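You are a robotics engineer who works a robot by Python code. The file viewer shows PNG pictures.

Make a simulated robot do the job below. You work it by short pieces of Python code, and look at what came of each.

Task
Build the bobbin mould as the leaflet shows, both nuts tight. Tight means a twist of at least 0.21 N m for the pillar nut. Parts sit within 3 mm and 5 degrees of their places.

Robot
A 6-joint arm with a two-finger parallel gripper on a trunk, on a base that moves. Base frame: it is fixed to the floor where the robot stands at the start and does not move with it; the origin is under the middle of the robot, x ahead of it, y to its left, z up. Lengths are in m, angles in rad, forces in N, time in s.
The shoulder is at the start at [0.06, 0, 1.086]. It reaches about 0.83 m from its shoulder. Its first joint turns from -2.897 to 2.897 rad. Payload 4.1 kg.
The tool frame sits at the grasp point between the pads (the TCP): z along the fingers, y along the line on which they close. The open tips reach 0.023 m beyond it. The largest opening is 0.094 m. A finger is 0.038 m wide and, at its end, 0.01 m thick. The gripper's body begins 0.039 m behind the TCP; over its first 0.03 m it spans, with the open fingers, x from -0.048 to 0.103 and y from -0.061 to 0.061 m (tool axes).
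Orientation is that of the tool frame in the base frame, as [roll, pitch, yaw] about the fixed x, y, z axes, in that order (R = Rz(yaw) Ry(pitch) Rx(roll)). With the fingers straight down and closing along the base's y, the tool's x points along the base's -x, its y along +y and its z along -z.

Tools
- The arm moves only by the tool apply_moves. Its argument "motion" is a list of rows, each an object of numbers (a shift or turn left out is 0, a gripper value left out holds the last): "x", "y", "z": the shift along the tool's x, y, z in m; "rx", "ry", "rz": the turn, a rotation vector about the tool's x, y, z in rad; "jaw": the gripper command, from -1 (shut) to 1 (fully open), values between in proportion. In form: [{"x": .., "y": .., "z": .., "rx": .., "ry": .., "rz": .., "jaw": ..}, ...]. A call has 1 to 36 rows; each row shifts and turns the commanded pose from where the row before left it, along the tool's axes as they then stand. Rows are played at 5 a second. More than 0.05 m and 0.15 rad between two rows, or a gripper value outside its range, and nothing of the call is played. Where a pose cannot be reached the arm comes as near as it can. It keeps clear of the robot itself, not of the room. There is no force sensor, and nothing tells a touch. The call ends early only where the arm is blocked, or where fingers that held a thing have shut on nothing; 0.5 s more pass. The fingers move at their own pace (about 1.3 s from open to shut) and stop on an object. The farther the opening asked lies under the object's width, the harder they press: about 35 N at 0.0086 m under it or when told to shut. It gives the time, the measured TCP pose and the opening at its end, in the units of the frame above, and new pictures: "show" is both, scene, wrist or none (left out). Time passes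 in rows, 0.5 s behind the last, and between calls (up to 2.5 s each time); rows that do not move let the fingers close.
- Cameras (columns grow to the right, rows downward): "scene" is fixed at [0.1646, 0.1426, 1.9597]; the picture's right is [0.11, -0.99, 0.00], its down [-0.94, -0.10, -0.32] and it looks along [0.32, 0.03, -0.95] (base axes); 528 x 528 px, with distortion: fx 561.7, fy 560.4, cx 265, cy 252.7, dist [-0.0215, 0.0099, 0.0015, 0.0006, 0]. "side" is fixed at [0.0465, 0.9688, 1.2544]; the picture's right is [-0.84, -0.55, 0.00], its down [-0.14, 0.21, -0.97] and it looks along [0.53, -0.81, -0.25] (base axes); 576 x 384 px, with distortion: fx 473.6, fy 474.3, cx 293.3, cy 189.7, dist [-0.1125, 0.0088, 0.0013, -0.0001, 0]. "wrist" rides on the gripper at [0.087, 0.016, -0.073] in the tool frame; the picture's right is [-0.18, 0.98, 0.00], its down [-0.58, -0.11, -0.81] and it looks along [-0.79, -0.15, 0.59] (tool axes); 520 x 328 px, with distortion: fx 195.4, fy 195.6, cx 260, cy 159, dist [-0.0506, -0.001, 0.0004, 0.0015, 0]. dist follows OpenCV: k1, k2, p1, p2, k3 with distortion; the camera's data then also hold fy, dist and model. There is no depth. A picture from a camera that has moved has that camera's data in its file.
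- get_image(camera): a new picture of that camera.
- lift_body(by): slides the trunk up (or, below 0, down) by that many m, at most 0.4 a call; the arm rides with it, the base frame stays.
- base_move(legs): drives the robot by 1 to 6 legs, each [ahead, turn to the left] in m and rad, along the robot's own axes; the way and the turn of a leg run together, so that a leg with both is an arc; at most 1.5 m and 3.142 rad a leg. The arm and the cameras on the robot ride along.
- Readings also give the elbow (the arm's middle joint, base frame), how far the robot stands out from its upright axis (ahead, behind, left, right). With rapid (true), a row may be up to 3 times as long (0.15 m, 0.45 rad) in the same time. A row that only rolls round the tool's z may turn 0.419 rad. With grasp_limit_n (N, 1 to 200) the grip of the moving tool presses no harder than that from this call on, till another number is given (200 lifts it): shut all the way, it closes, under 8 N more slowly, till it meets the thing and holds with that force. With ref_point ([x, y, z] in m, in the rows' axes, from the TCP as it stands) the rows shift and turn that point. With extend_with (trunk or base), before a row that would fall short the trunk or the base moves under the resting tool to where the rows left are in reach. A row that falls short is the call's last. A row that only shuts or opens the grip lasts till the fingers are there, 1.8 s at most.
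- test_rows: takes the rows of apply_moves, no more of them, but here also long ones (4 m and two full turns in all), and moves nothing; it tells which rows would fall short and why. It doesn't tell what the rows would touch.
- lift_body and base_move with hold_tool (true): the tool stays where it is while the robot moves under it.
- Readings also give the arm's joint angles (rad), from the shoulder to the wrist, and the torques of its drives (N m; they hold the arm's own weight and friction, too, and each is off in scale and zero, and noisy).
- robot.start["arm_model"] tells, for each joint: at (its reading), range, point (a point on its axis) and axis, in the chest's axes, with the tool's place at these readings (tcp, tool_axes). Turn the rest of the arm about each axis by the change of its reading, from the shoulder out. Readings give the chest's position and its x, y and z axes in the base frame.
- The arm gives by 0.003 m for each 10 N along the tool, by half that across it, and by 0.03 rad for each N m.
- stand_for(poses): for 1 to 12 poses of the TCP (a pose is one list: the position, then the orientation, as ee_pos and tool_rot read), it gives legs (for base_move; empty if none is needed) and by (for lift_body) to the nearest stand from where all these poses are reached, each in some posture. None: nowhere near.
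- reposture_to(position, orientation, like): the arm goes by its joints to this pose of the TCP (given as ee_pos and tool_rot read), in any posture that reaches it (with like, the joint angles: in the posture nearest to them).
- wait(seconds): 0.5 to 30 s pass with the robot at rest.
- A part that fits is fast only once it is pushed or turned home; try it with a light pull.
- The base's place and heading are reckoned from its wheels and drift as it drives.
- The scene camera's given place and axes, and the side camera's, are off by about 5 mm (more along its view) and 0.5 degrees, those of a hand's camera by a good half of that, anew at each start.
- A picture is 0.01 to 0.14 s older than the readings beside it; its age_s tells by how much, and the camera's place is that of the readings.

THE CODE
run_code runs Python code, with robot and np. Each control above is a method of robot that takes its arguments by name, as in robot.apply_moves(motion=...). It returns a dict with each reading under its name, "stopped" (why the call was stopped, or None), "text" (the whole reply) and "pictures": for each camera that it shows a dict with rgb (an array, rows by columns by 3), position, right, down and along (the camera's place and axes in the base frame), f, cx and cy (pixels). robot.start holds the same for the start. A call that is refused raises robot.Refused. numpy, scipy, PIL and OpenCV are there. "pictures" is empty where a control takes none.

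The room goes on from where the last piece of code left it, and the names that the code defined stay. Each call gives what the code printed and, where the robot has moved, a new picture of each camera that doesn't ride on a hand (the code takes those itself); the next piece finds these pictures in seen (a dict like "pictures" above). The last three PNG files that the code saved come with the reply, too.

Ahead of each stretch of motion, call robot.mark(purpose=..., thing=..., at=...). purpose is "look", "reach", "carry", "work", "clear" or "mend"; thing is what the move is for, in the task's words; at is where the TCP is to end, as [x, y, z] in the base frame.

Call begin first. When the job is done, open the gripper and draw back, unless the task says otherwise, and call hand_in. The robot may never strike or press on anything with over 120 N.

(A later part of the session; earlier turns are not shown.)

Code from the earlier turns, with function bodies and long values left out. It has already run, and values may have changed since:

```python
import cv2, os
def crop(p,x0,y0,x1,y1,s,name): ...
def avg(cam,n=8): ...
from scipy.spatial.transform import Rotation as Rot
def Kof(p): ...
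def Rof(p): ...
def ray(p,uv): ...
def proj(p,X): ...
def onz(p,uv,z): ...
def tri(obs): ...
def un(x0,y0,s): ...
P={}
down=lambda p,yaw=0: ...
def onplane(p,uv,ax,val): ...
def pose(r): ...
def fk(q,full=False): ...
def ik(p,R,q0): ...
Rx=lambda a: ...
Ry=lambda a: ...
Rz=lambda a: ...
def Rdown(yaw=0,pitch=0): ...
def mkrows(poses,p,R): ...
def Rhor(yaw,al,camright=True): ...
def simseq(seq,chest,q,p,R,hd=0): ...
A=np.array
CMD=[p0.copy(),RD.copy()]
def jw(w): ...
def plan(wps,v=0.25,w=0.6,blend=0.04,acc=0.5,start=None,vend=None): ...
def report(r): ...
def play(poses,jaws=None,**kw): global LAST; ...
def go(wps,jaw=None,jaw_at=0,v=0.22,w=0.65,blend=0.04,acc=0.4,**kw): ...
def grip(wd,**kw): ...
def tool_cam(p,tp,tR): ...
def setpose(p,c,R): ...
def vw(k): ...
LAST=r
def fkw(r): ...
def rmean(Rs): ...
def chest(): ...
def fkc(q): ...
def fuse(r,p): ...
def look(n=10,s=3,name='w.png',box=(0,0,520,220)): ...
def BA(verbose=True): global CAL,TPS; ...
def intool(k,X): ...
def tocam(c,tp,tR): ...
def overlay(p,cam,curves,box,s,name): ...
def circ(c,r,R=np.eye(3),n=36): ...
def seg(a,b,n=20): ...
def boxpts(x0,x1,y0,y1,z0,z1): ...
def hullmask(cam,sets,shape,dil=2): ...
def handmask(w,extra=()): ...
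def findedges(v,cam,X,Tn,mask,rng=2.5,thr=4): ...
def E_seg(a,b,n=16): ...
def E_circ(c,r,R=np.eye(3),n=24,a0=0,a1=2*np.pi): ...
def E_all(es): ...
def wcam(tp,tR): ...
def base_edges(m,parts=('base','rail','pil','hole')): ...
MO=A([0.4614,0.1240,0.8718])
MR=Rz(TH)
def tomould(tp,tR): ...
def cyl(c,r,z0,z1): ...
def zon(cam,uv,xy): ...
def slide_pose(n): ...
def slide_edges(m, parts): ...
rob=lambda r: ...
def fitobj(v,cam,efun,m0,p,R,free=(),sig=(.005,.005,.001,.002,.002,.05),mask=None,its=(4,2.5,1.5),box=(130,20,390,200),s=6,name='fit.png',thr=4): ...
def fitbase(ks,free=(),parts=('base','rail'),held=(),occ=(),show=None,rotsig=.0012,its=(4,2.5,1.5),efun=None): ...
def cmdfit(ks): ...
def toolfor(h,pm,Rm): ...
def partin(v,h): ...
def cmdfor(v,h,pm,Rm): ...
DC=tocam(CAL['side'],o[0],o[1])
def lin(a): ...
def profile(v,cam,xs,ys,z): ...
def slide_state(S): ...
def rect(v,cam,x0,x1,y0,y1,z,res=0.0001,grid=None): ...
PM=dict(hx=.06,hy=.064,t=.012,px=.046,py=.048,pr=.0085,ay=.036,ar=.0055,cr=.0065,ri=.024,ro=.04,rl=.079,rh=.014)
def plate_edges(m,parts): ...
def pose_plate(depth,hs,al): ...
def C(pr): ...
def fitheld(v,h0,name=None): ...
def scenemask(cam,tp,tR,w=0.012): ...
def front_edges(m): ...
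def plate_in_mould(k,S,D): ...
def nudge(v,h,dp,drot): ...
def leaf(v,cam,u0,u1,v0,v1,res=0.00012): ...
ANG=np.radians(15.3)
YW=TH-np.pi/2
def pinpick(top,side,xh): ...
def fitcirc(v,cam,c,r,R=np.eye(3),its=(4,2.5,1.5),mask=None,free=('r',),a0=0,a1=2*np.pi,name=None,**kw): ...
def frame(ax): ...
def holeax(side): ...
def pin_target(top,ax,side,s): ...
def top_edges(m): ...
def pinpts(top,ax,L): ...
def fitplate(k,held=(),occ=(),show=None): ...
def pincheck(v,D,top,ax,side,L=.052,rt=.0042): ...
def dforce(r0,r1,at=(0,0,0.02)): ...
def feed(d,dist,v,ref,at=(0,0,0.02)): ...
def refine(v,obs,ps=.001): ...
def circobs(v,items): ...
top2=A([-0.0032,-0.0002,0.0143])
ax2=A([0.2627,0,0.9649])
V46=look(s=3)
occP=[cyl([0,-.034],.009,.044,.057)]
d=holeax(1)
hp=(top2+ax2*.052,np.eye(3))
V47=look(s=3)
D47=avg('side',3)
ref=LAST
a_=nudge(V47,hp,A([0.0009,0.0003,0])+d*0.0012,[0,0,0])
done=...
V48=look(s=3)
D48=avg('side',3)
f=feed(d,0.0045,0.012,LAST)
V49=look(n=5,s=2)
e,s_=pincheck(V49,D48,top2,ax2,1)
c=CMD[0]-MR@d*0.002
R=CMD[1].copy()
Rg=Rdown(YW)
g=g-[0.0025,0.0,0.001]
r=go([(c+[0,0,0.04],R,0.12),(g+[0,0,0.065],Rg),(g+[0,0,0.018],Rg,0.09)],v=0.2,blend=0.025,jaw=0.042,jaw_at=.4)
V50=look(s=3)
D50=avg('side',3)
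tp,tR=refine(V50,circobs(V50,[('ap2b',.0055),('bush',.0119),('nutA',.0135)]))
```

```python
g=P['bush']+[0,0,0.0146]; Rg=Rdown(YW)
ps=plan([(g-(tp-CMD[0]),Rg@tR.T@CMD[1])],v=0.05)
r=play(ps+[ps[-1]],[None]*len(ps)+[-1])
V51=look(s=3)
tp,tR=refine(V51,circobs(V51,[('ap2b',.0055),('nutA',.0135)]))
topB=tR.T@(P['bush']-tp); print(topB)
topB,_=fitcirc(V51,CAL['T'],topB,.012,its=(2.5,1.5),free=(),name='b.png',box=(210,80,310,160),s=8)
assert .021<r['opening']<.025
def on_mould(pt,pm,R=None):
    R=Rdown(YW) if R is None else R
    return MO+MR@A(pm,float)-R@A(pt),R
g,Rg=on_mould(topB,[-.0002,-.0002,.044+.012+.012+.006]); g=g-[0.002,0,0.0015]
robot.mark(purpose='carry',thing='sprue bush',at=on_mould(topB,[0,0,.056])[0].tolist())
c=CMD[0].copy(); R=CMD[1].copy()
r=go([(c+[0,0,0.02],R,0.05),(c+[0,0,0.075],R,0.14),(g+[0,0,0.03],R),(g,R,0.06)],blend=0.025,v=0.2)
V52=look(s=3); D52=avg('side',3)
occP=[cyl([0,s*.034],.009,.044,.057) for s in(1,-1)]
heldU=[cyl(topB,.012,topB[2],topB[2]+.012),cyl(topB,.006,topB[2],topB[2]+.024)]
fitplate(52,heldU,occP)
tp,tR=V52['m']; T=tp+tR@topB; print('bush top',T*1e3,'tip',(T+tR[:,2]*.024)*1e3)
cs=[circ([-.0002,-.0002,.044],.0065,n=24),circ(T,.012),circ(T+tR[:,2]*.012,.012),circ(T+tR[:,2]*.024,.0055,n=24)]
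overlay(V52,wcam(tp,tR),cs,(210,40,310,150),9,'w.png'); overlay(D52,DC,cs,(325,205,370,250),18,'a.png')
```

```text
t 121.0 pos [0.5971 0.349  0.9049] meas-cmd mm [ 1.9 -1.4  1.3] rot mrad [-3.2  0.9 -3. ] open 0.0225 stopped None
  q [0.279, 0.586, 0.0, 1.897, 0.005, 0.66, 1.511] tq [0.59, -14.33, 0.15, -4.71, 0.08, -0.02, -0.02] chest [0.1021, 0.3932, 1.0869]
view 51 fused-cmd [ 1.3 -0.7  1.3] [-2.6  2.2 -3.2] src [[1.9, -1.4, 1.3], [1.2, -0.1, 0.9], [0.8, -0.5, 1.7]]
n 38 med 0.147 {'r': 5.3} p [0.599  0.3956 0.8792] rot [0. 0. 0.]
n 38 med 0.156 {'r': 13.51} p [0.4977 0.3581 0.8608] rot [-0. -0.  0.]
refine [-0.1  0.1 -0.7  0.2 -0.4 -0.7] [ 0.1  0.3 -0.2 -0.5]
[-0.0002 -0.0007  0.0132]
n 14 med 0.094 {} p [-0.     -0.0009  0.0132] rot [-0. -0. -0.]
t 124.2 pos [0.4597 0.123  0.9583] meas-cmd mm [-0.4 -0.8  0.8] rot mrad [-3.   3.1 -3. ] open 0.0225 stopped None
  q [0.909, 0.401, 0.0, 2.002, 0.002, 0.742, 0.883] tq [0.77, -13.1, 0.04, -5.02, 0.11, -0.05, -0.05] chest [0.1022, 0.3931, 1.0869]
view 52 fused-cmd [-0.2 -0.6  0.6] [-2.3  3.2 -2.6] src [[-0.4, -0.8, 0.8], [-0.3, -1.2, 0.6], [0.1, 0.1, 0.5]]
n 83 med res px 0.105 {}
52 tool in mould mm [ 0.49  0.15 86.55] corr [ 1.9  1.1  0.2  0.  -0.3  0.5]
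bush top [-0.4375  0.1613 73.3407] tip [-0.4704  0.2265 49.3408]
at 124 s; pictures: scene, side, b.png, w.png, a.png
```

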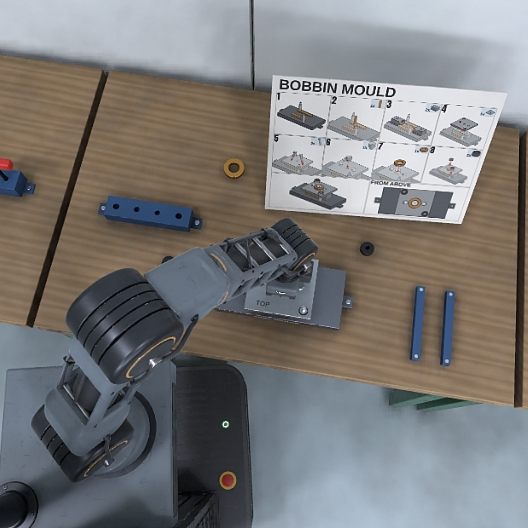

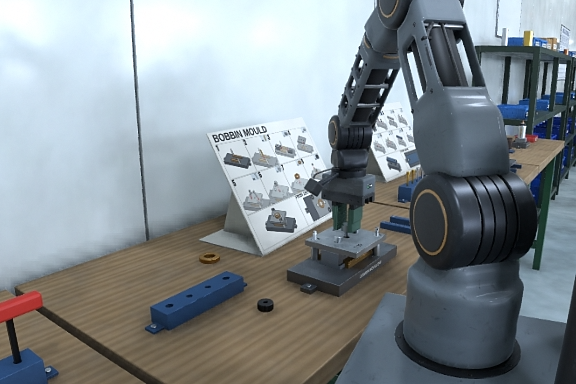

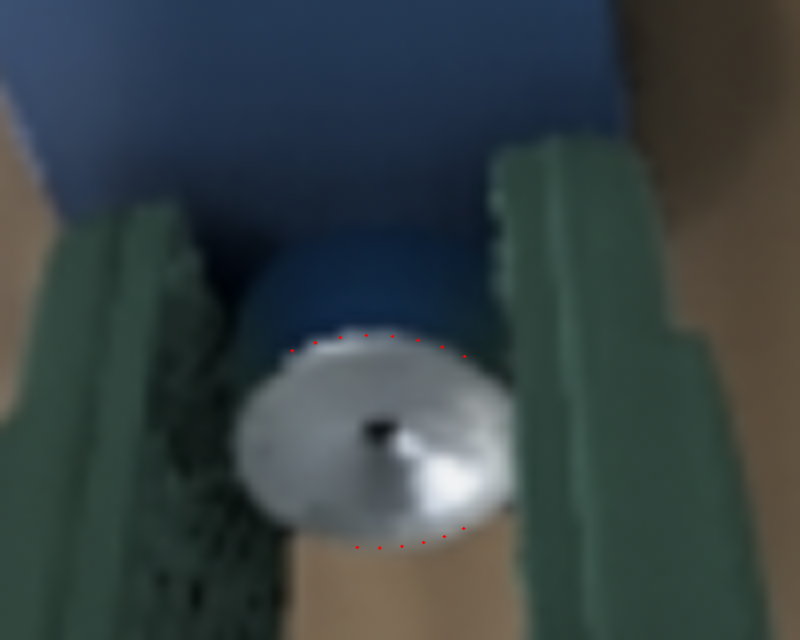

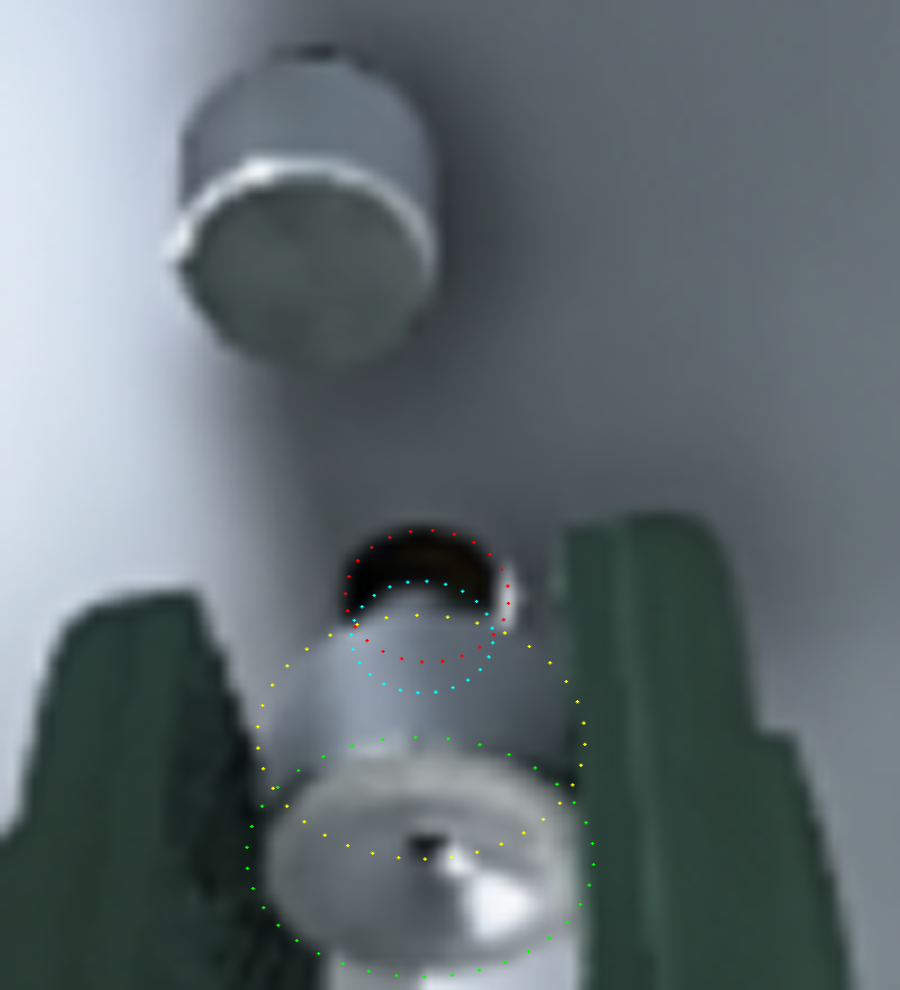

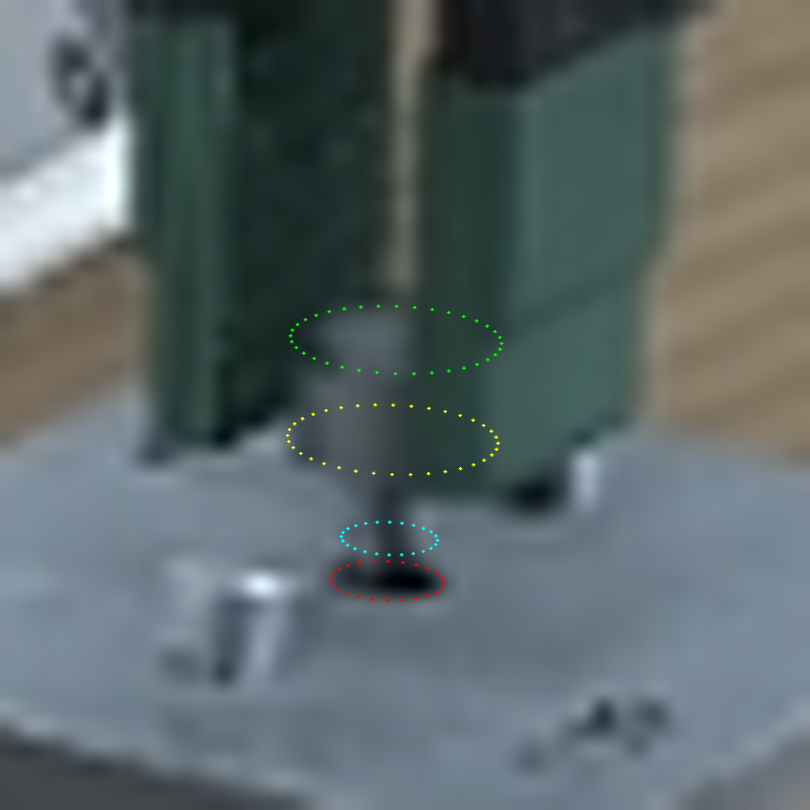

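```python
ref=LAST; dn=A([0,0,-1.])
a_=nudge(V52,(topB,),[0.0001,-0.0002,-0.002],[-0.002,-0.001,0])
r=go([(*a_,0.02),(a_[0]+dn*0.0075,a_[1],0.015)],blend=0.001); f=dforce(ref,r); print(f)
assert np.linalg.norm(f)<4.5
f=feed(dn,0.0108,0.015,ref)
V53=look(n=5,s=2); fitplate(53,heldU,occP); print('top',(V53['m'][0]+V53['m'][1]@topB)*1e3)
assert f[2]<-3 and (V53['m'][0]+V53['m'][1]@topB)[2]<0.058
robot.mark(purpose='clear',thing='sprue bush',at=CMD[0].tolist())
c=CMD[0]+[0,0,0.0025]; R=CMD[1].copy()
r=play([(c,R),(c,R)],[None,jw(0.04)])
g=A([*P['ring'][:2],0.8495+.0015+.023]); Rg=Rdown(YW)
robot.mark(purpose='reach',thing='locating ring',at=g.tolist())
g=g-[0.002,0,0.0015]
r=go([(c+[0,0,0.04],R,0.12),([0.60,0.255,0.975],Rg),(g+[-0.005,0.003,0.06],Rg),(g+[0,0,0.02],Rg,0.09)],v=0.2,blend=0.03,jaw=0.062,jaw_at=.3)
V54=look(s=3); D54=avg('side',3); crop(D54,290,205,410,295,8,'b.png')
```

```text
t 125.3 pos [0.4611 0.1243 0.9501] meas-cmd mm [0.9 0.7 2.1] rot mrad [-1.  4. -3.] open 0.0225 stopped None
  q [0.908, 0.419, 0.0, 2.005, 0.002, 0.723, 0.885] tq [0.82, -12.7, 0.2, -5.75, 0.14, -0.07, -0.06] chest [0.1021, 0.3932, 1.0869]
[ 0.5264 -0.3614  0.2748]
t 126.3 pos [0.4608 0.123  0.9433] meas-cmd mm [ 0.6 -0.6  6.1] rot mrad [-1.1  1.8 -3. ] open 0.0225 stopped None
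  q [0.908, 0.436, 0.0, 2.007, 0.003, 0.702, 0.885] tq [0.62, -8.69, 0.1, -3.52, 0.03, -0.28, 0.01] chest [0.1017, 0.3935, 1.0871]
  force [  1.1  -1.1 -10.2]
view 53 fused-cmd [0.5 0.4 5.4] [ 0.2  3.  -3.8] src [[0.6, -0.6, 6.1], [0.3, 1.3, 4.8], [0.5, 0.4, 5.2]]
n 78 med res px 0.099 {}
53 tool in mould mm [ 0.47  0.75 70.87] corr [ 1.2  0.8  0.1  0.3 -0.1  0.7]
top [-0.448   0.7784 57.6579]
t 127.2 pos [0.4608 0.1238 0.9416] meas-cmd mm [0.6 0.2 1.9] rot mrad [-1.1  1.8 -3. ] open 0.04 stopped None
  q [0.908, 0.436, 0.0, 2.009, 0.003, 0.698, 0.885] tq [0.59, -12.77, 0.01, -4.85, 0.09, -0.02, -0.01] chest [0.102, 0.3932, 1.0868]
t 130.3 pos [0.7245 0.2499 0.8944] meas-cmd mm [-1.5 -0.7  1.9] rot mrad [ 0.2  3.6 -2.8] open 0.0614 stopped None
  q [0.422, 1.0, 0.0, 1.147, -0.003, 0.998, 1.375] tq [0.56, -19.7, 0.18, -5.91, 0.07, -0.04, 0.02] chest [0.1021, 0.3932, 1.0869]
view 54 fused-cmd [-0.9 -1.2  1.9] [-0.8  4.  -2. ] src [[-1.5, -0.7, 1.9], [-0.4, -1.6, 1.7], [-0.8, -1.3, 2.0]]
at 130 s; pictures: scene, side, w.png, b.png
```

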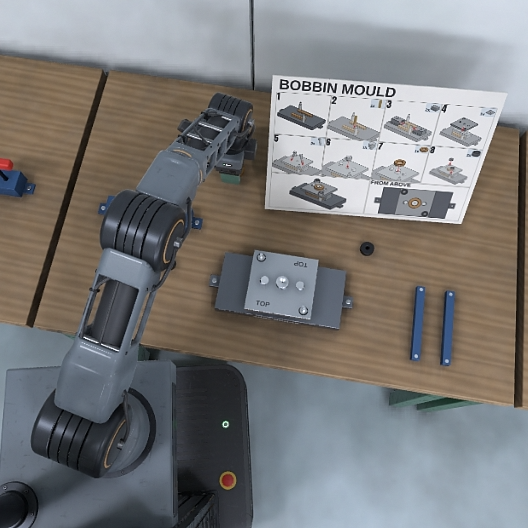

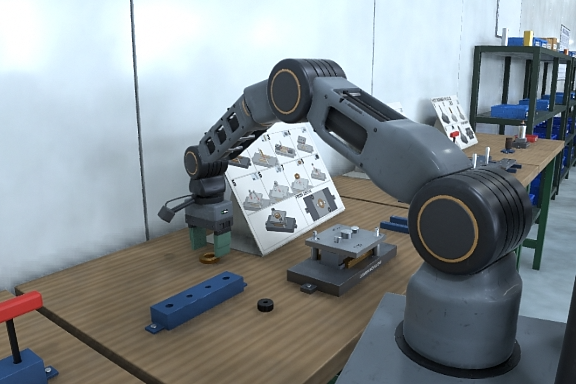

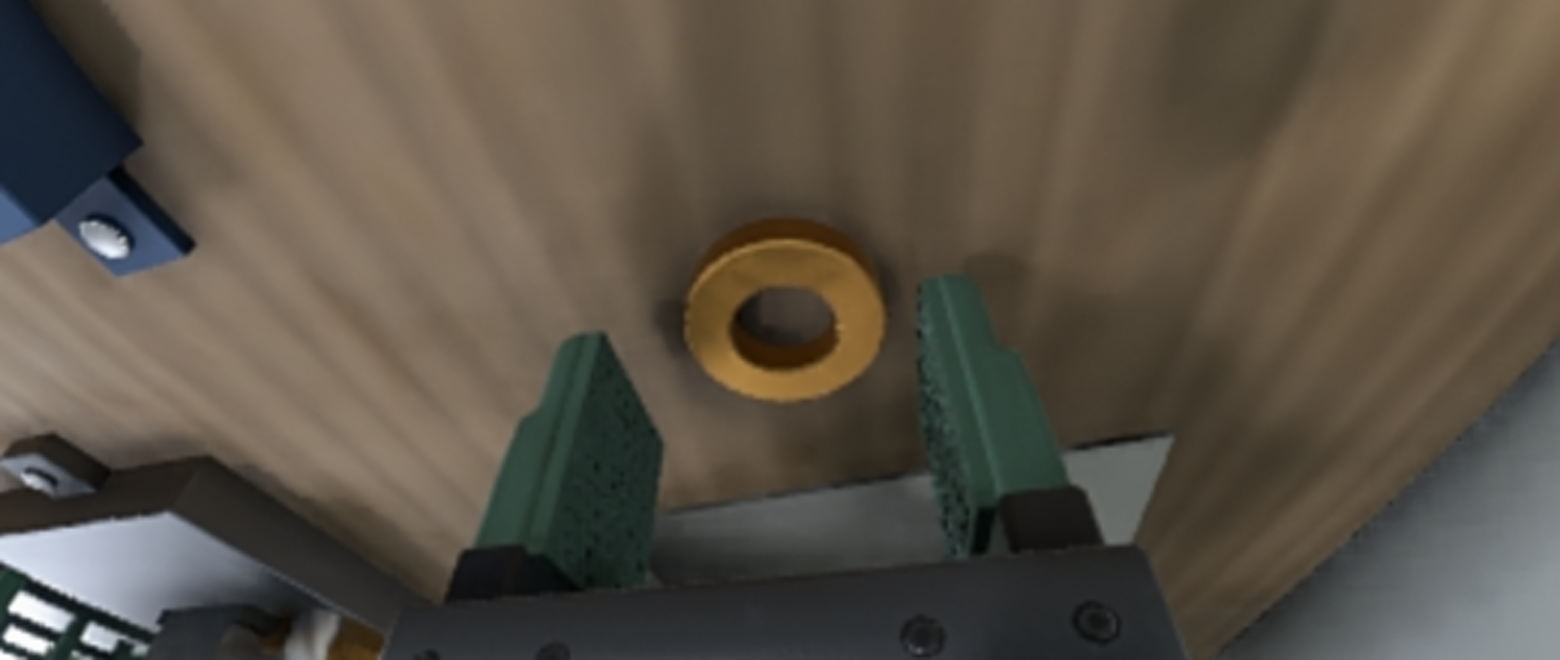

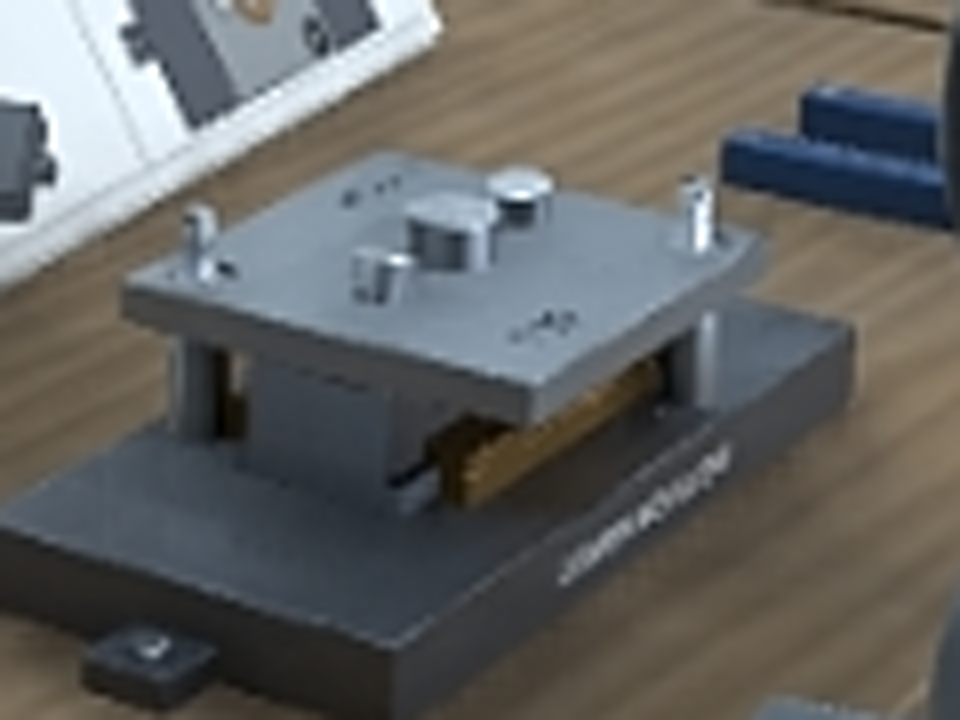

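```python
def ring_edges(m): return E_all([E_circ([0,0,0],m['ro'],n=60),E_circ([0,0,0],m['ri'],n=40),E_circ([0,0,-m['t']],m['ro'],n=16,a0=np.pi/2-.9,a1=np.pi/2+.8)])
RM=dict(ro=.023,ri=.0125,t=.008)
c54=wcam(V54['tp'],V54['tR'])
oR=fitobj(V54,c54,ring_edges,RM,P['ring'],MR,free=('ro','ri','t'),sig=(.004,.004,1e-5,1e-5,1e-5,1e-5),box=(210,55,310,145),s=8)
print(V54['tR'].T@(oR[0]-V54['tp']))
o=fitobj(D54,DC,lambda m:plate_edges(m,('top','lb')),PM,A([0,0,.044]),np.eye(3),free=('t',),sig=(.0003,.0003,.003,.001,.001,.001),mask=np.zeros((384,576),np.uint8),its=(1.5,1.),name=None)
X,T=plate_edges(PM,('top',))
overlay(D54,DC,[X+[0,0,.044],circ([0,0,.056],.012),circ([0,0,.044],.012)]+[circ(A([0,s*.0362,.044])-.0105*holeax(s),.0075,Rx(s*ANG)) for s in(1,-1)],(300,215,392,265),15,'a.png')
```

```text
n 116 med 0.189 {'ro': 23.1, 'ri': 12.47, 't': 8.33} p [0.7273 0.2496 0.8578] rot [-0.    -0.    -0.065]
[0.0004 0.0024 0.0366]
n 142 med 0.113 {'t': 10.79} p [-0.0001 -0.0001  0.0439] rot [-0.     -0.     -0.0002]
at 130 s; pictures: fit.png, a.png
```

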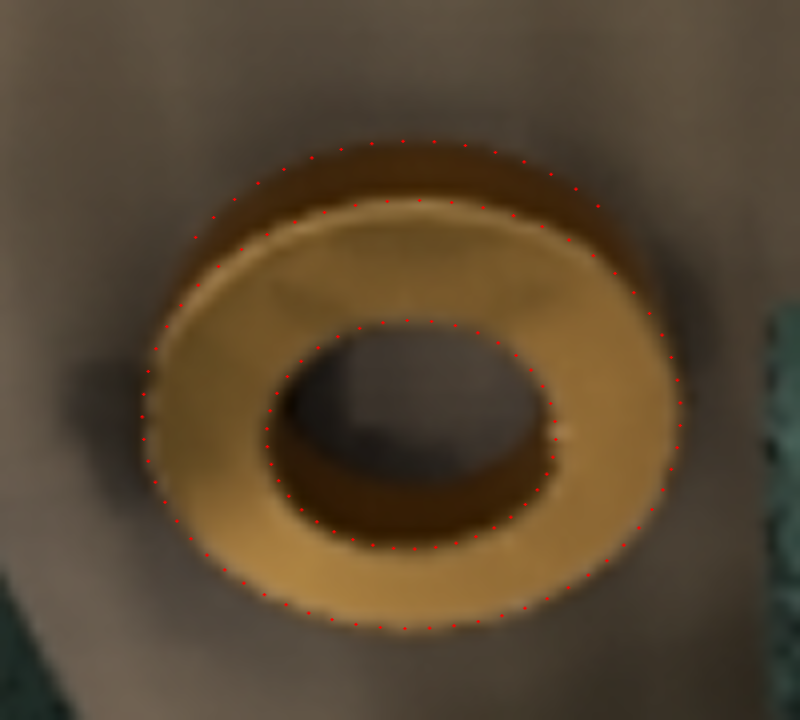

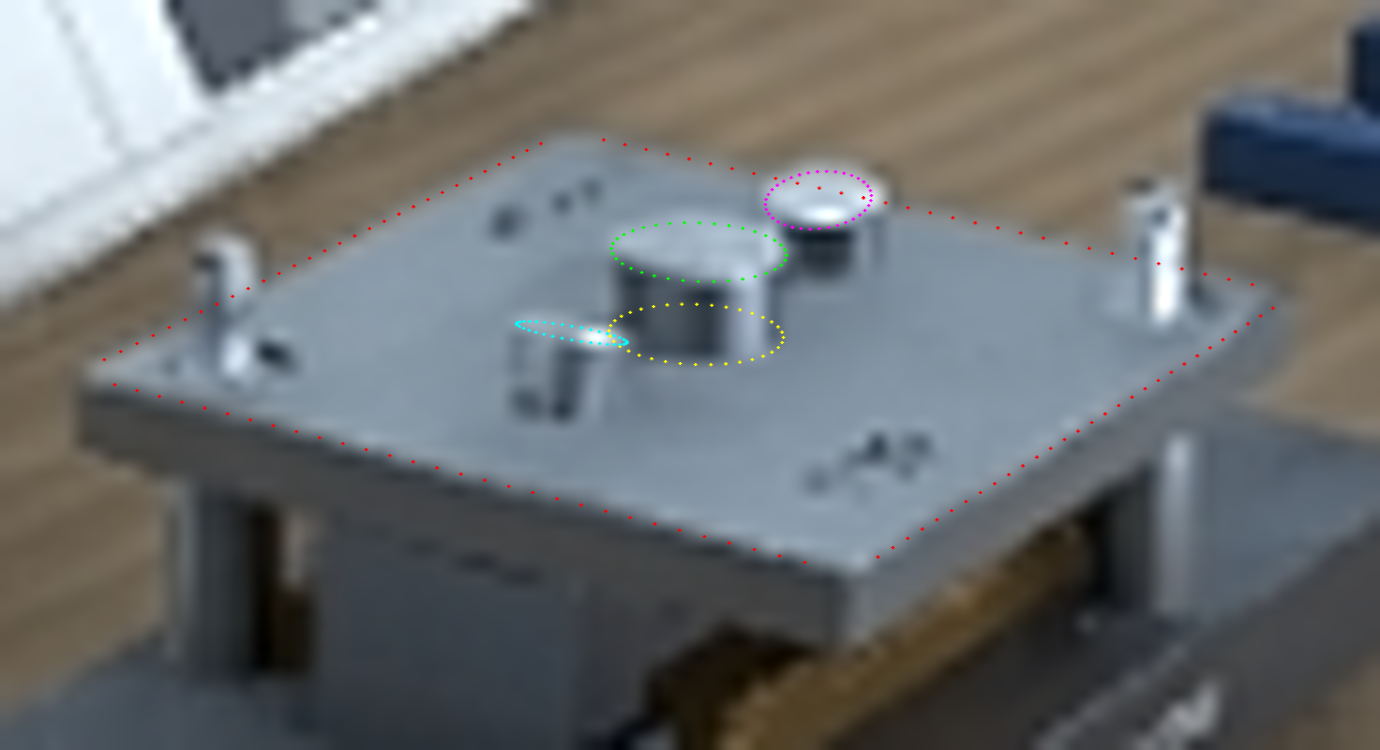

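```python
g=A([*oR[0][:2],0.8735])+MR@A([0,-0.0008,0]); Rg=Rdown(YW)
ps=plan([(g-(V54['tp']-CMD[0]),Rg@V54['tR'].T@CMD[1])],v=0.05)
r=play(ps+[ps[-1]],[None]*len(ps)+[-1])
V55=look(s=3); RM.update(ro=.023,ri=.0125,t=.008)
hR=fitobj(V55,CAL['T'],ring_edges,RM,V55['tR'].T@(oR[0]-V55['tp']),V55['tR'].T@MR,sig=(.003,.002,.002,.002,.002,1e-5),name=None)
assert .043<r['opening']<.047
g,Rg=toolfor(hR,[-.0002,-.0002,.0565+.008+.004],np.eye(3)); g=g-[0.002,0.0005,0.0015]; Rg=Rot.from_rotvec([0.002,-0.003,0.003]).as_matrix()@Rg
robot.mark(purpose='carry',thing='locating ring',at=toolfor(hR,[0,0,.052],np.eye(3))[0].tolist())
c=CMD[0].copy(); R=CMD[1].copy()
r=go([(c+[0,0,0.02],R,0.07),(c+[-0.02,0.005,0.085],R,0.16),([0.59,0.245,0.98],Rg),(g+[0,0,0.03],Rg),(g,Rg,0.06)],blend=0.025,v=0.2)
V56=look(s=3); D56=avg('side',3)
hR=fitobj(V56,CAL['T'],ring_edges,RM,*hR[:2],sig=(.003,.002,.002,.002,.01,1e-5),name=None)
heldR=[cyl(hR[0],.023,hR[0][2],hR[0][2]+.008)]; occB=occP+[cyl([0,0],.012,.044,.057)]
fitplate(56,heldR,occB)
pm,Rm=partin(V56,hR); print('ring top',pm*1e3,Rot.from_matrix(Rm).as_rotvec()*1e3)
cs=[circ([-.0002,-.0002,.056],.012),circ([-.0002,-.0002,.044],.012),circ(pm,.023),circ(pm,.0125),circ(pm-[0,0,.008],.023)]
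overlay(V56,wcam(*V56['m']),cs,(200,40,320,160),9,'w.png'); overlay(D56,DC,cs,(325,205,370,250),18,'a.png')
```

```text
t 132.5 pos [0.7295 0.2502 0.8727] meas-cmd mm [1.3 0.2 1.1] rot mrad [-0.7  5.6 -4.8] open 0.0449 stopped None
  q [0.419, 1.051, 0.0, 1.119, -0.002, 0.972, 1.377] tq [0.52, -19.31, 0.13, -6.29, 0.06, 0.13, -0.01] chest [0.1021, 0.3932, 1.0869]
view 55 fused-cmd [1.  0.4 1.2] [-1.1  5.2 -4.2] src [[1.3, 0.2, 1.1], [0.8, 0.7, 1.2], [1.0, 0.2, 1.4]]
n 91 med 0.187 {} p [ 0.0008 -0.0003  0.0143] rot [-3.1409  0.0013  1.5686]
t 135.7 pos [0.4592 0.1217 0.956 ] meas-cmd mm [-0.2 -0.8  2.9] rot mrad [-0.3  3.2 -3.6] open 0.0449 stopped None
  q [0.913, 0.407, 0.0, 2.004, -0.002, 0.731, 0.885] tq [0.61, -13.27, 0.2, -5.39, 0.11, 0.07, 0.0] chest [0.1022, 0.393, 1.0869]
view 56 fused-cmd [-0.2 -0.8  1.9] [-1.4  3.6 -3.3] src [[-0.2, -0.8, 2.9], [0.1, -1.3, 0.9], [-0.4, -0.4, 2.0]]
n 84 med 0.202 {} p [ 0.0007 -0.0003  0.0145] rot [-3.1356  0.0007  1.5686]
n 76 med res px 0.097 {}
56 tool in mould mm [-1.34 -1.41 83.1 ] corr [ 0.7  1.1 -0.1  0.  -0.   0.9]
ring top [-1.7034 -0.6628 68.5679] [5.9206 1.1911 0.6164]
at 136 s; pictures: scene, side, w.png, a.png
```

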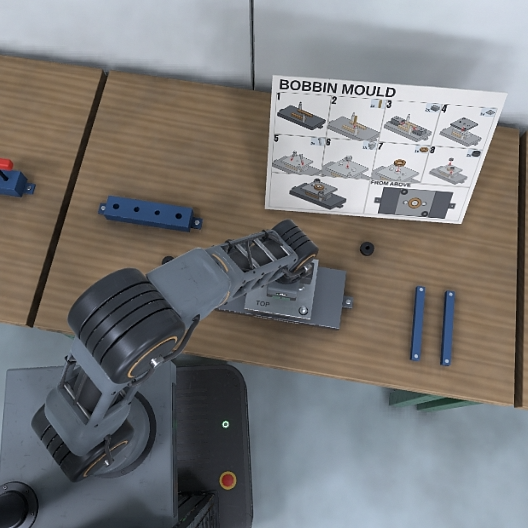

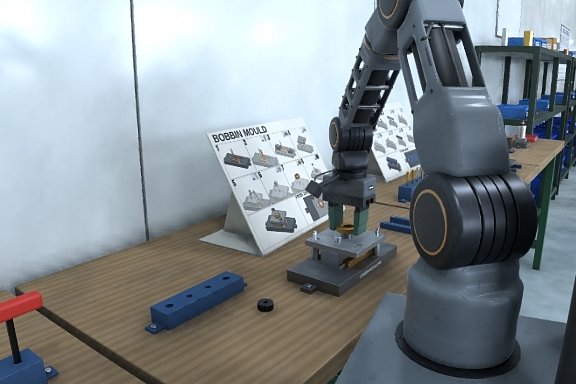

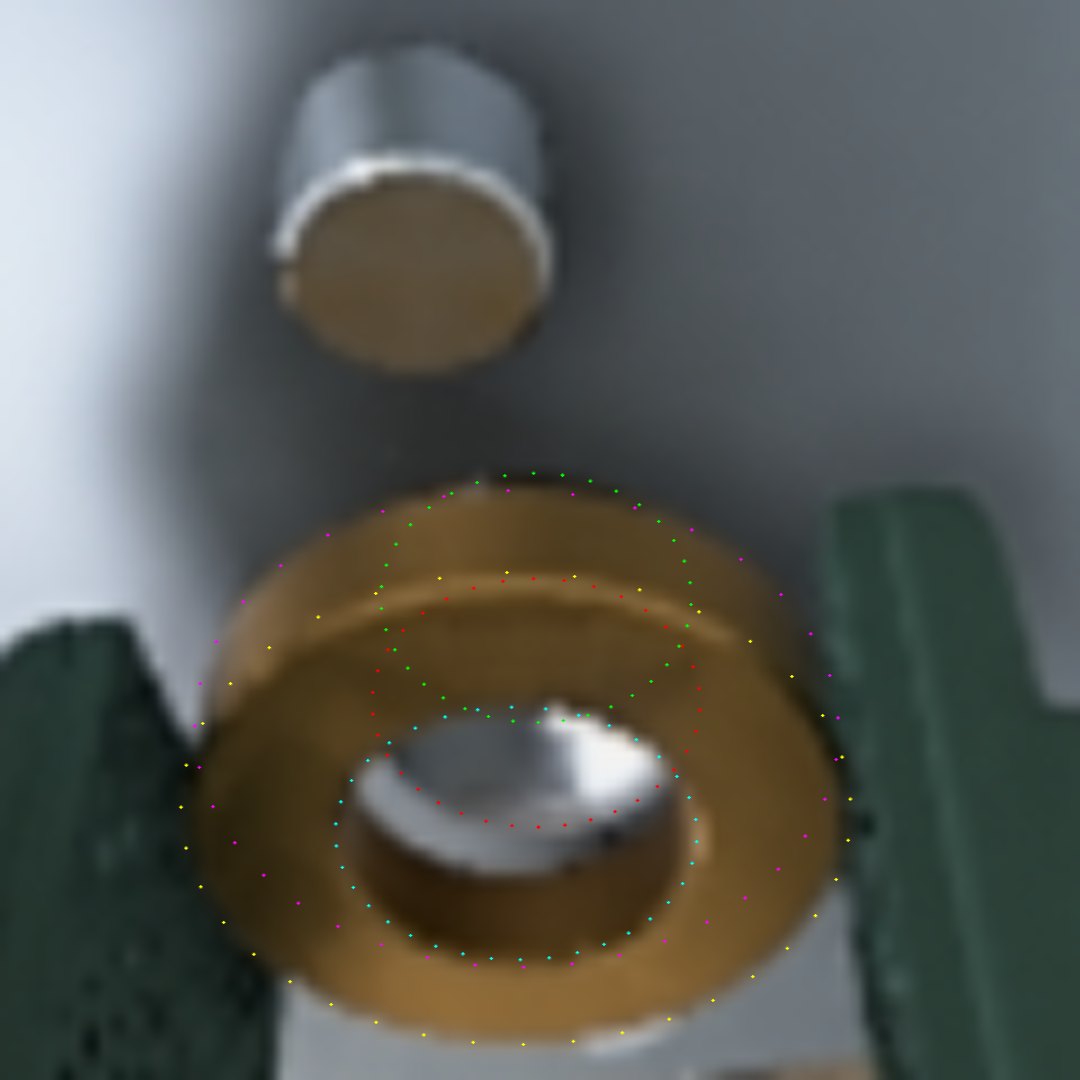

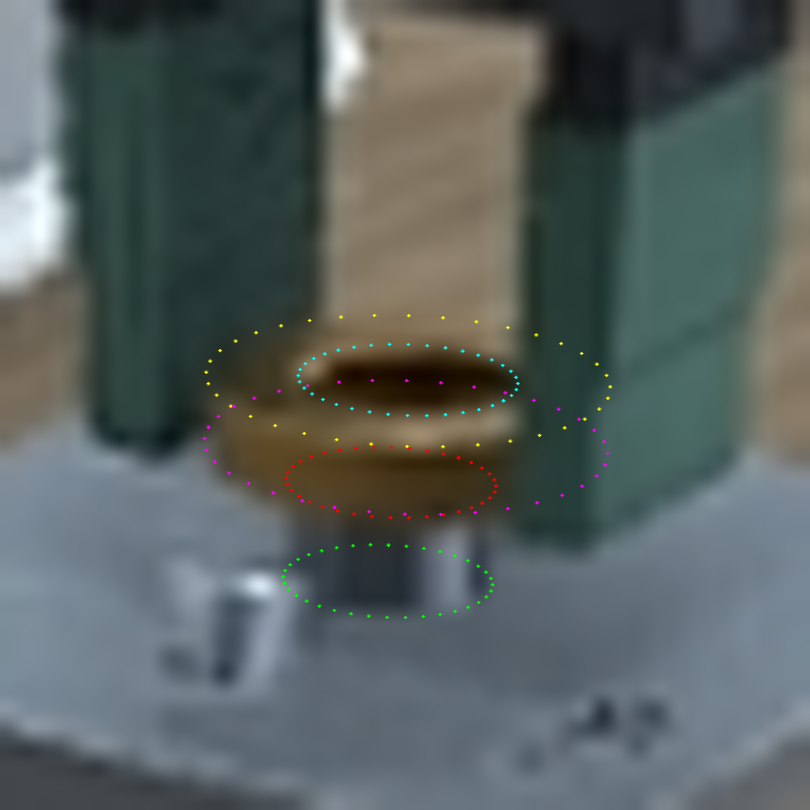

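```python
r=go([(*nudge(V56,hR,[0.0012,0.0005,-0.0025],[-0.002,-0.001,0]),0.012)])
V57=look(s=3); fitplate(57,heldR,occB)
pm,Rm=partin(V57,hR); print('ring top',pm*1e3,Rot.from_matrix(Rm).as_rotvec()*1e3)
ref=LAST; e=A([-.0003,0,0])-pm*[1,1,0]
assert np.linalg.norm(e)<0.0016
a_=nudge(V57,hR,0.8*e+[0,0,-0.0008],[0,0,0])
r=go([(*a_,0.008),(a_[0]+dn*0.0048,a_[1],0.012)],blend=0.0005); f=dforce(ref,r); print(f)
if np.linalg.norm(f)<4.5: f=feed(dn,pm[2]-0.0056-0.052+0.0012,0.015,ref)
V58=look(s=3); fitplate(58,heldR,occB)
pm,Rm=partin(V58,hR); print('ring top',pm*1e3,Rot.from_matrix(Rm).as_rotvec()*1e3)
```

```text
t 136.4 pos [0.4619 0.124  0.9516] meas-cmd mm [1.3 1.1 1. ] rot mrad [ 0.8  4.1 -3.6] open 0.0449 stopped None
  q [0.908, 0.414, 0.0, 2.004, -0.003, 0.723, 0.892] tq [0.2, -12.58, 0.17, -5.72, 0.05, 0.03, 0.05] chest [0.1021, 0.3931, 1.0869]
view 57 fused-cmd [0.8 0.7 1.2] [-0.1  3.6 -3.8] src [[1.3, 1.1, 1.0], [1.0, 1.0, 1.1], [0.0, 0.2, 1.6]]
n 75 med res px 0.096 {}
57 tool in mould mm [ 0.64  0.16 80.16] corr [0.6 0.5 0.1 0.2 0.1 0.6]
ring top [ 0.293   0.9028 65.6255] [ 5.2765  0.4065 -0.1848]
t 137.3 pos [0.4593 0.1227 0.9468] meas-cmd mm [-0.8  0.4  1.8] rot mrad [-1.3  3.2 -2.6] open 0.0449 stopped None
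  q [0.909, 0.424, 0.0, 2.009, -0.002, 0.709, 0.888] tq [0.57, -12.71, 0.13, -5.06, 0.04, -0.03, 0.0] chest [0.1021, 0.3931, 1.0869]
[-0.4535 -0.2742 -0.9451]
t 138.4 pos [0.4601 0.123  0.9408] meas-cmd mm [-0.   0.7  5. ] rot mrad [-1.3  3.2 -2.6] open 0.0449 stopped None
  q [0.909, 0.44, 0.0, 2.009, -0.002, 0.695, 0.888] tq [0.45, -8.96, 0.12, -3.66, -0.06, -0.22, 0.09] chest [0.1017, 0.3935, 1.087]
  force [ 0.3 -1.2 -9.8]
view 58 fused-cmd [0.  1.5 4.5] [ 0.6  4.1 -3.5] src [[-0.0, 0.7, 5.0], [0.3, 2.6, 3.9], [-0.2, 1.2, 4.6]]
n 75 med res px 0.095 {}
58 tool in mould mm [-0.08 -0.21 69.03] corr [ 1.2  0.1  0.5 -0.5 -0.   0.7]
ring top [-0.4337  0.5351 54.4922] [5.3305 0.8379 0.2626]
at 138 s; pictures: scene, side, w.png
```

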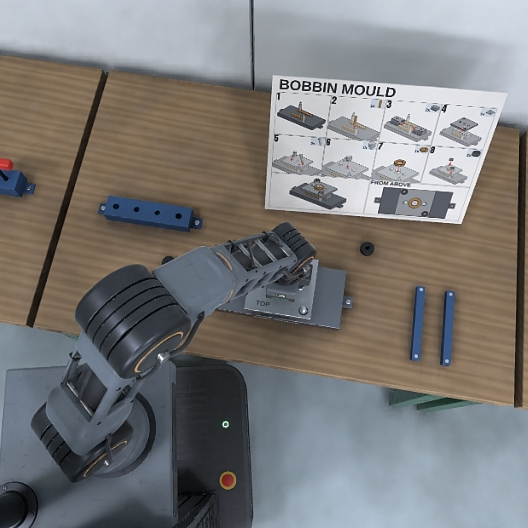

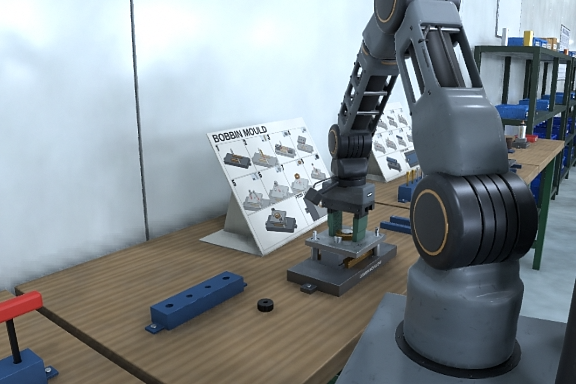

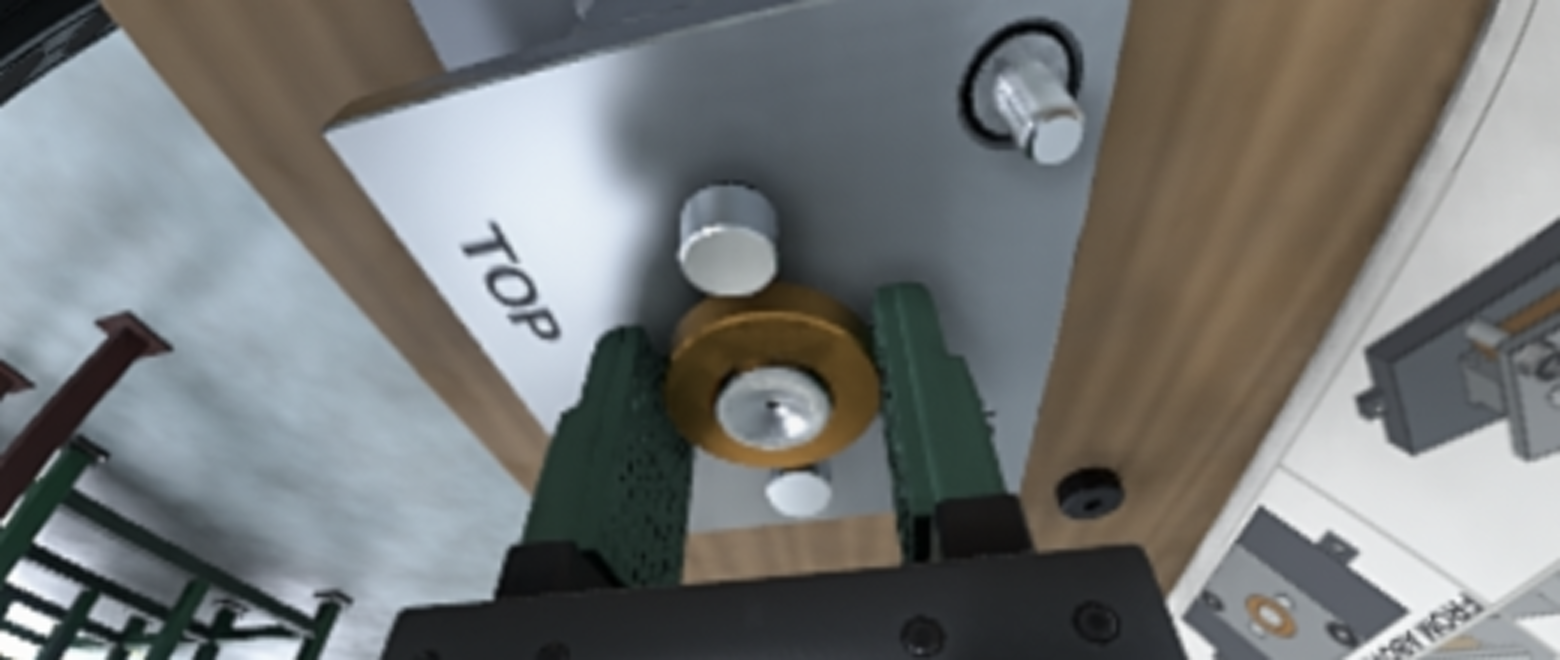

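```python
robot.mark(purpose='clear',thing='locating ring',at=CMD[0].tolist())
c=CMD[0]+[0,0,0.0035]; R=CMD[1].copy()
r=play([(c,R),(c,R)],[None,jw(0.056)])
g=A([0.4978,0.3586,0.8755]); Rg=Rdown(0.25)
robot.mark(purpose='reach',thing='first nut',at=g.tolist())
g=g-[0.0005,0,0.0015]
r=go([(c+[0,0,0.04],R,0.12),([0.49,0.30,0.965],Rdown(-0.1)),(g+[0,0,0.055],Rg),(g+[0,0,0.02],Rg,0.09)],v=0.2,w=0.72,blend=0.025,jaw=0.048,jaw_at=.4)
V59=look(s=3); D59=avg('side',3); S59=avg('scene',3)
overlay(D59,DC,[X+[0,0,.044],circ([0,0,.056],.012),circ([0,0,.052],.023),circ([0,0,.044],.023)],(300,215,392,265),15,'a.png')
def nut_edges(m,az): return E_all([E_circ([0,0,0],m['ro']-.0007,n=24,a0=az+2.2,a1=az+4.1),E_circ([0,0,0],m['ri'],n=20),E_circ([0,0,-m['t']+.0005],m['ro'],n=24,a0=az-1.2,a1=az+1.2)])
NM=dict(ro=.0137,ri=.004,t=.012)
c59=wcam(V59['tp'],V59['tR']); dd=c59['position']-P['nutA']; az=np.arctan2(dd[1],dd[0])
oN=fitobj(V59,c59,lambda m:nut_edges(m,az),NM,A([.4978,.3586,.8608]),np.eye(3),free=('ro','ri','t'),sig=(.004,.004,1e-5,1e-5,1e-5,1e-5),box=(220,70,300,140),s=10)
print(V59['tR'].T@(oN[0]-V59['tp']))
```

```text
t 139.3 pos [0.4599 0.123  0.9407] meas-cmd mm [-0.2  0.7  1.4] rot mrad [-1.3  3.2 -2.6] open 0.0558 stopped None
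  q [0.909, 0.438, 0.0, 2.011, -0.002, 0.695, 0.888] tq [0.31, -12.4, 0.03, -4.86, 0.07, -0.04, 0.0] chest [0.102, 0.3932, 1.0868]
t 143.4 pos [0.4974 0.3589 0.8949] meas-cmd mm [0.1 0.3 0.9] rot mrad [-6.9  0.3 -1.4] open 0.0481 stopped None
  q [0.279, 0.41, 0.0, 2.271, -0.012, 0.463, -0.36] tq [0.68, -11.37, 0.13, -3.42, 0.09, 0.11, -0.03] chest [0.102, 0.3933, 1.0869]
view 59 fused-cmd [0.9 1.1 1.2] [-6.1  1.8 -0.5] src [[0.1, 0.3, 0.9], [1.3, 1.4, 1.0], [1.2, 1.7, 1.7]]
n 68 med 0.105 {'ro': 14.03, 'ri': 4.32, 't': 12.1} p [0.4988 0.3589 0.8608] rot [-0. -0. -0.]
[-0.0005 -0.0008  0.0344]
at 143 s; pictures: scene, side, w.png, a.png, fit.png
```

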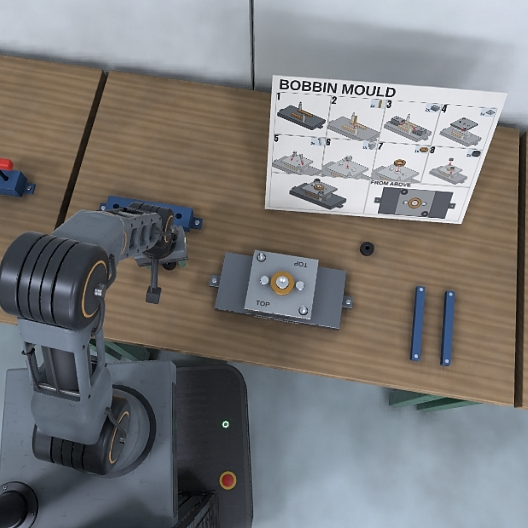

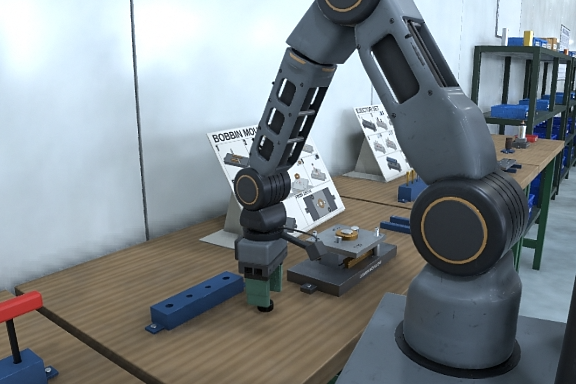

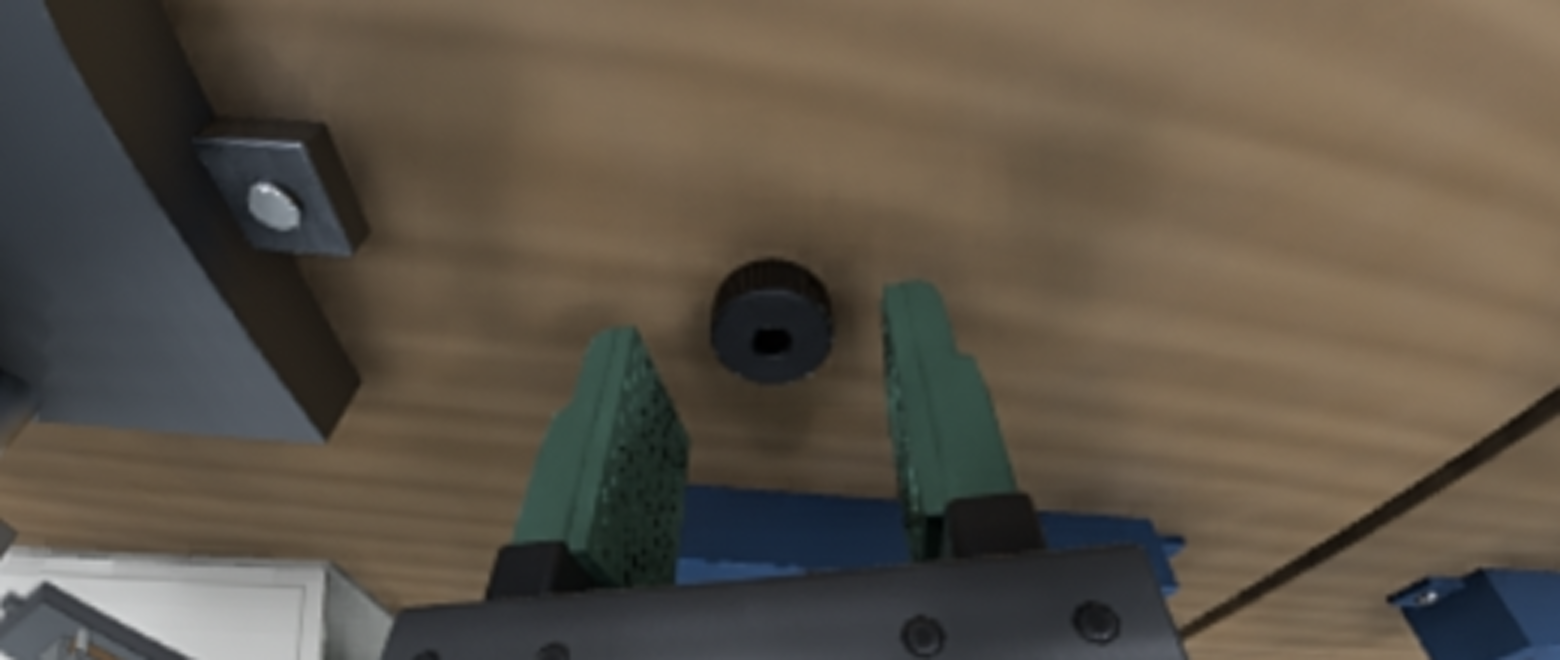

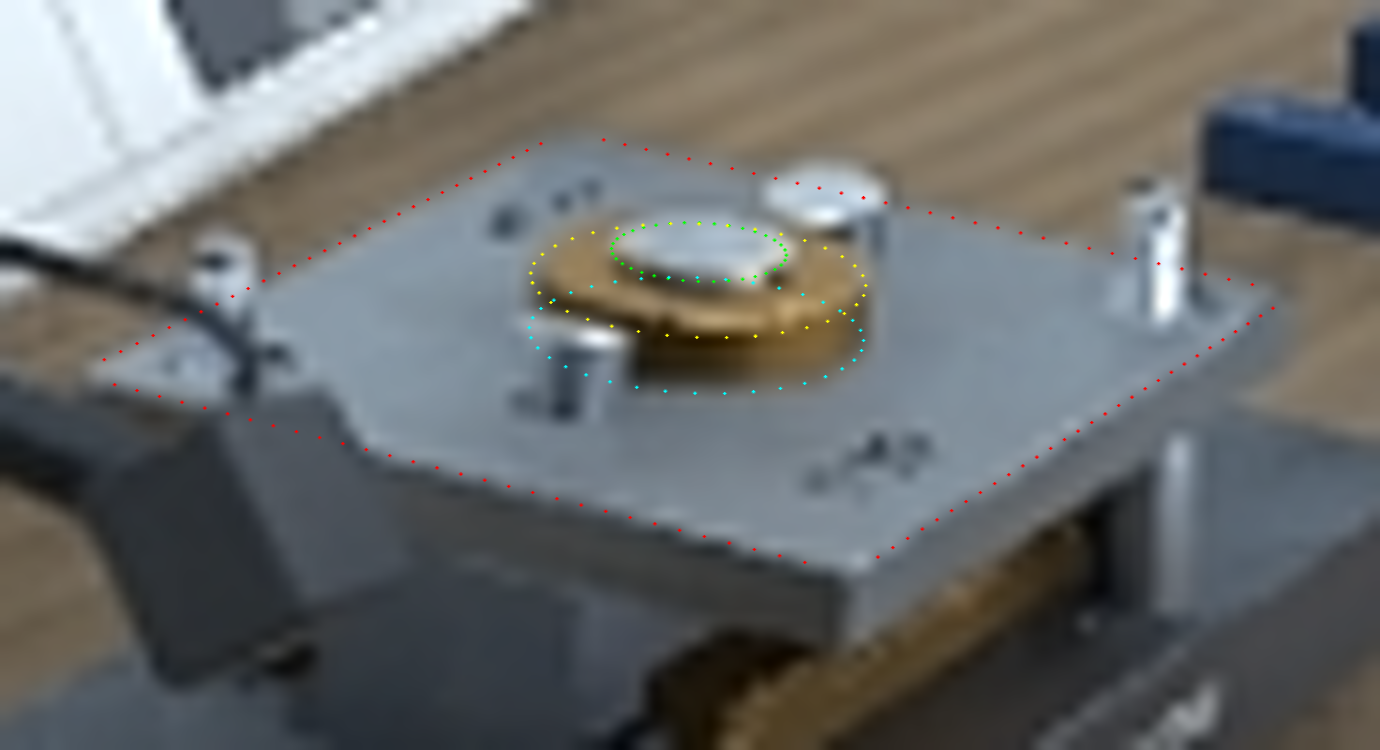

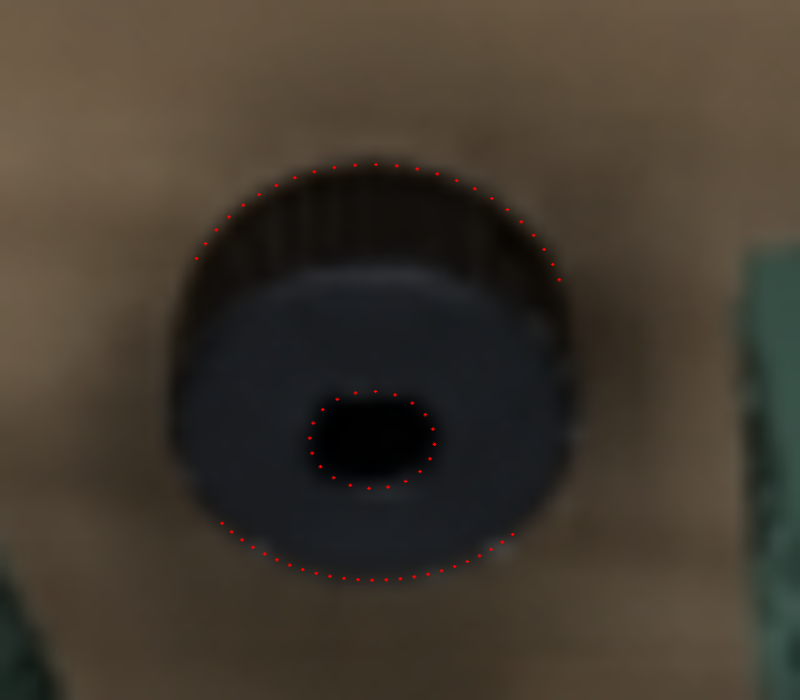

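```python
import inspect
crop(V59,0,0,520,328,2,'w.png')
ps=avg('scene',6); crop(ps,0,0,528,528,2,'s.png')
pd=avg('side',6); crop(pd,250,150,450,300,5,'d.png')
```

```text
at 143 s; pictures: w.png, s.png, d.png
```

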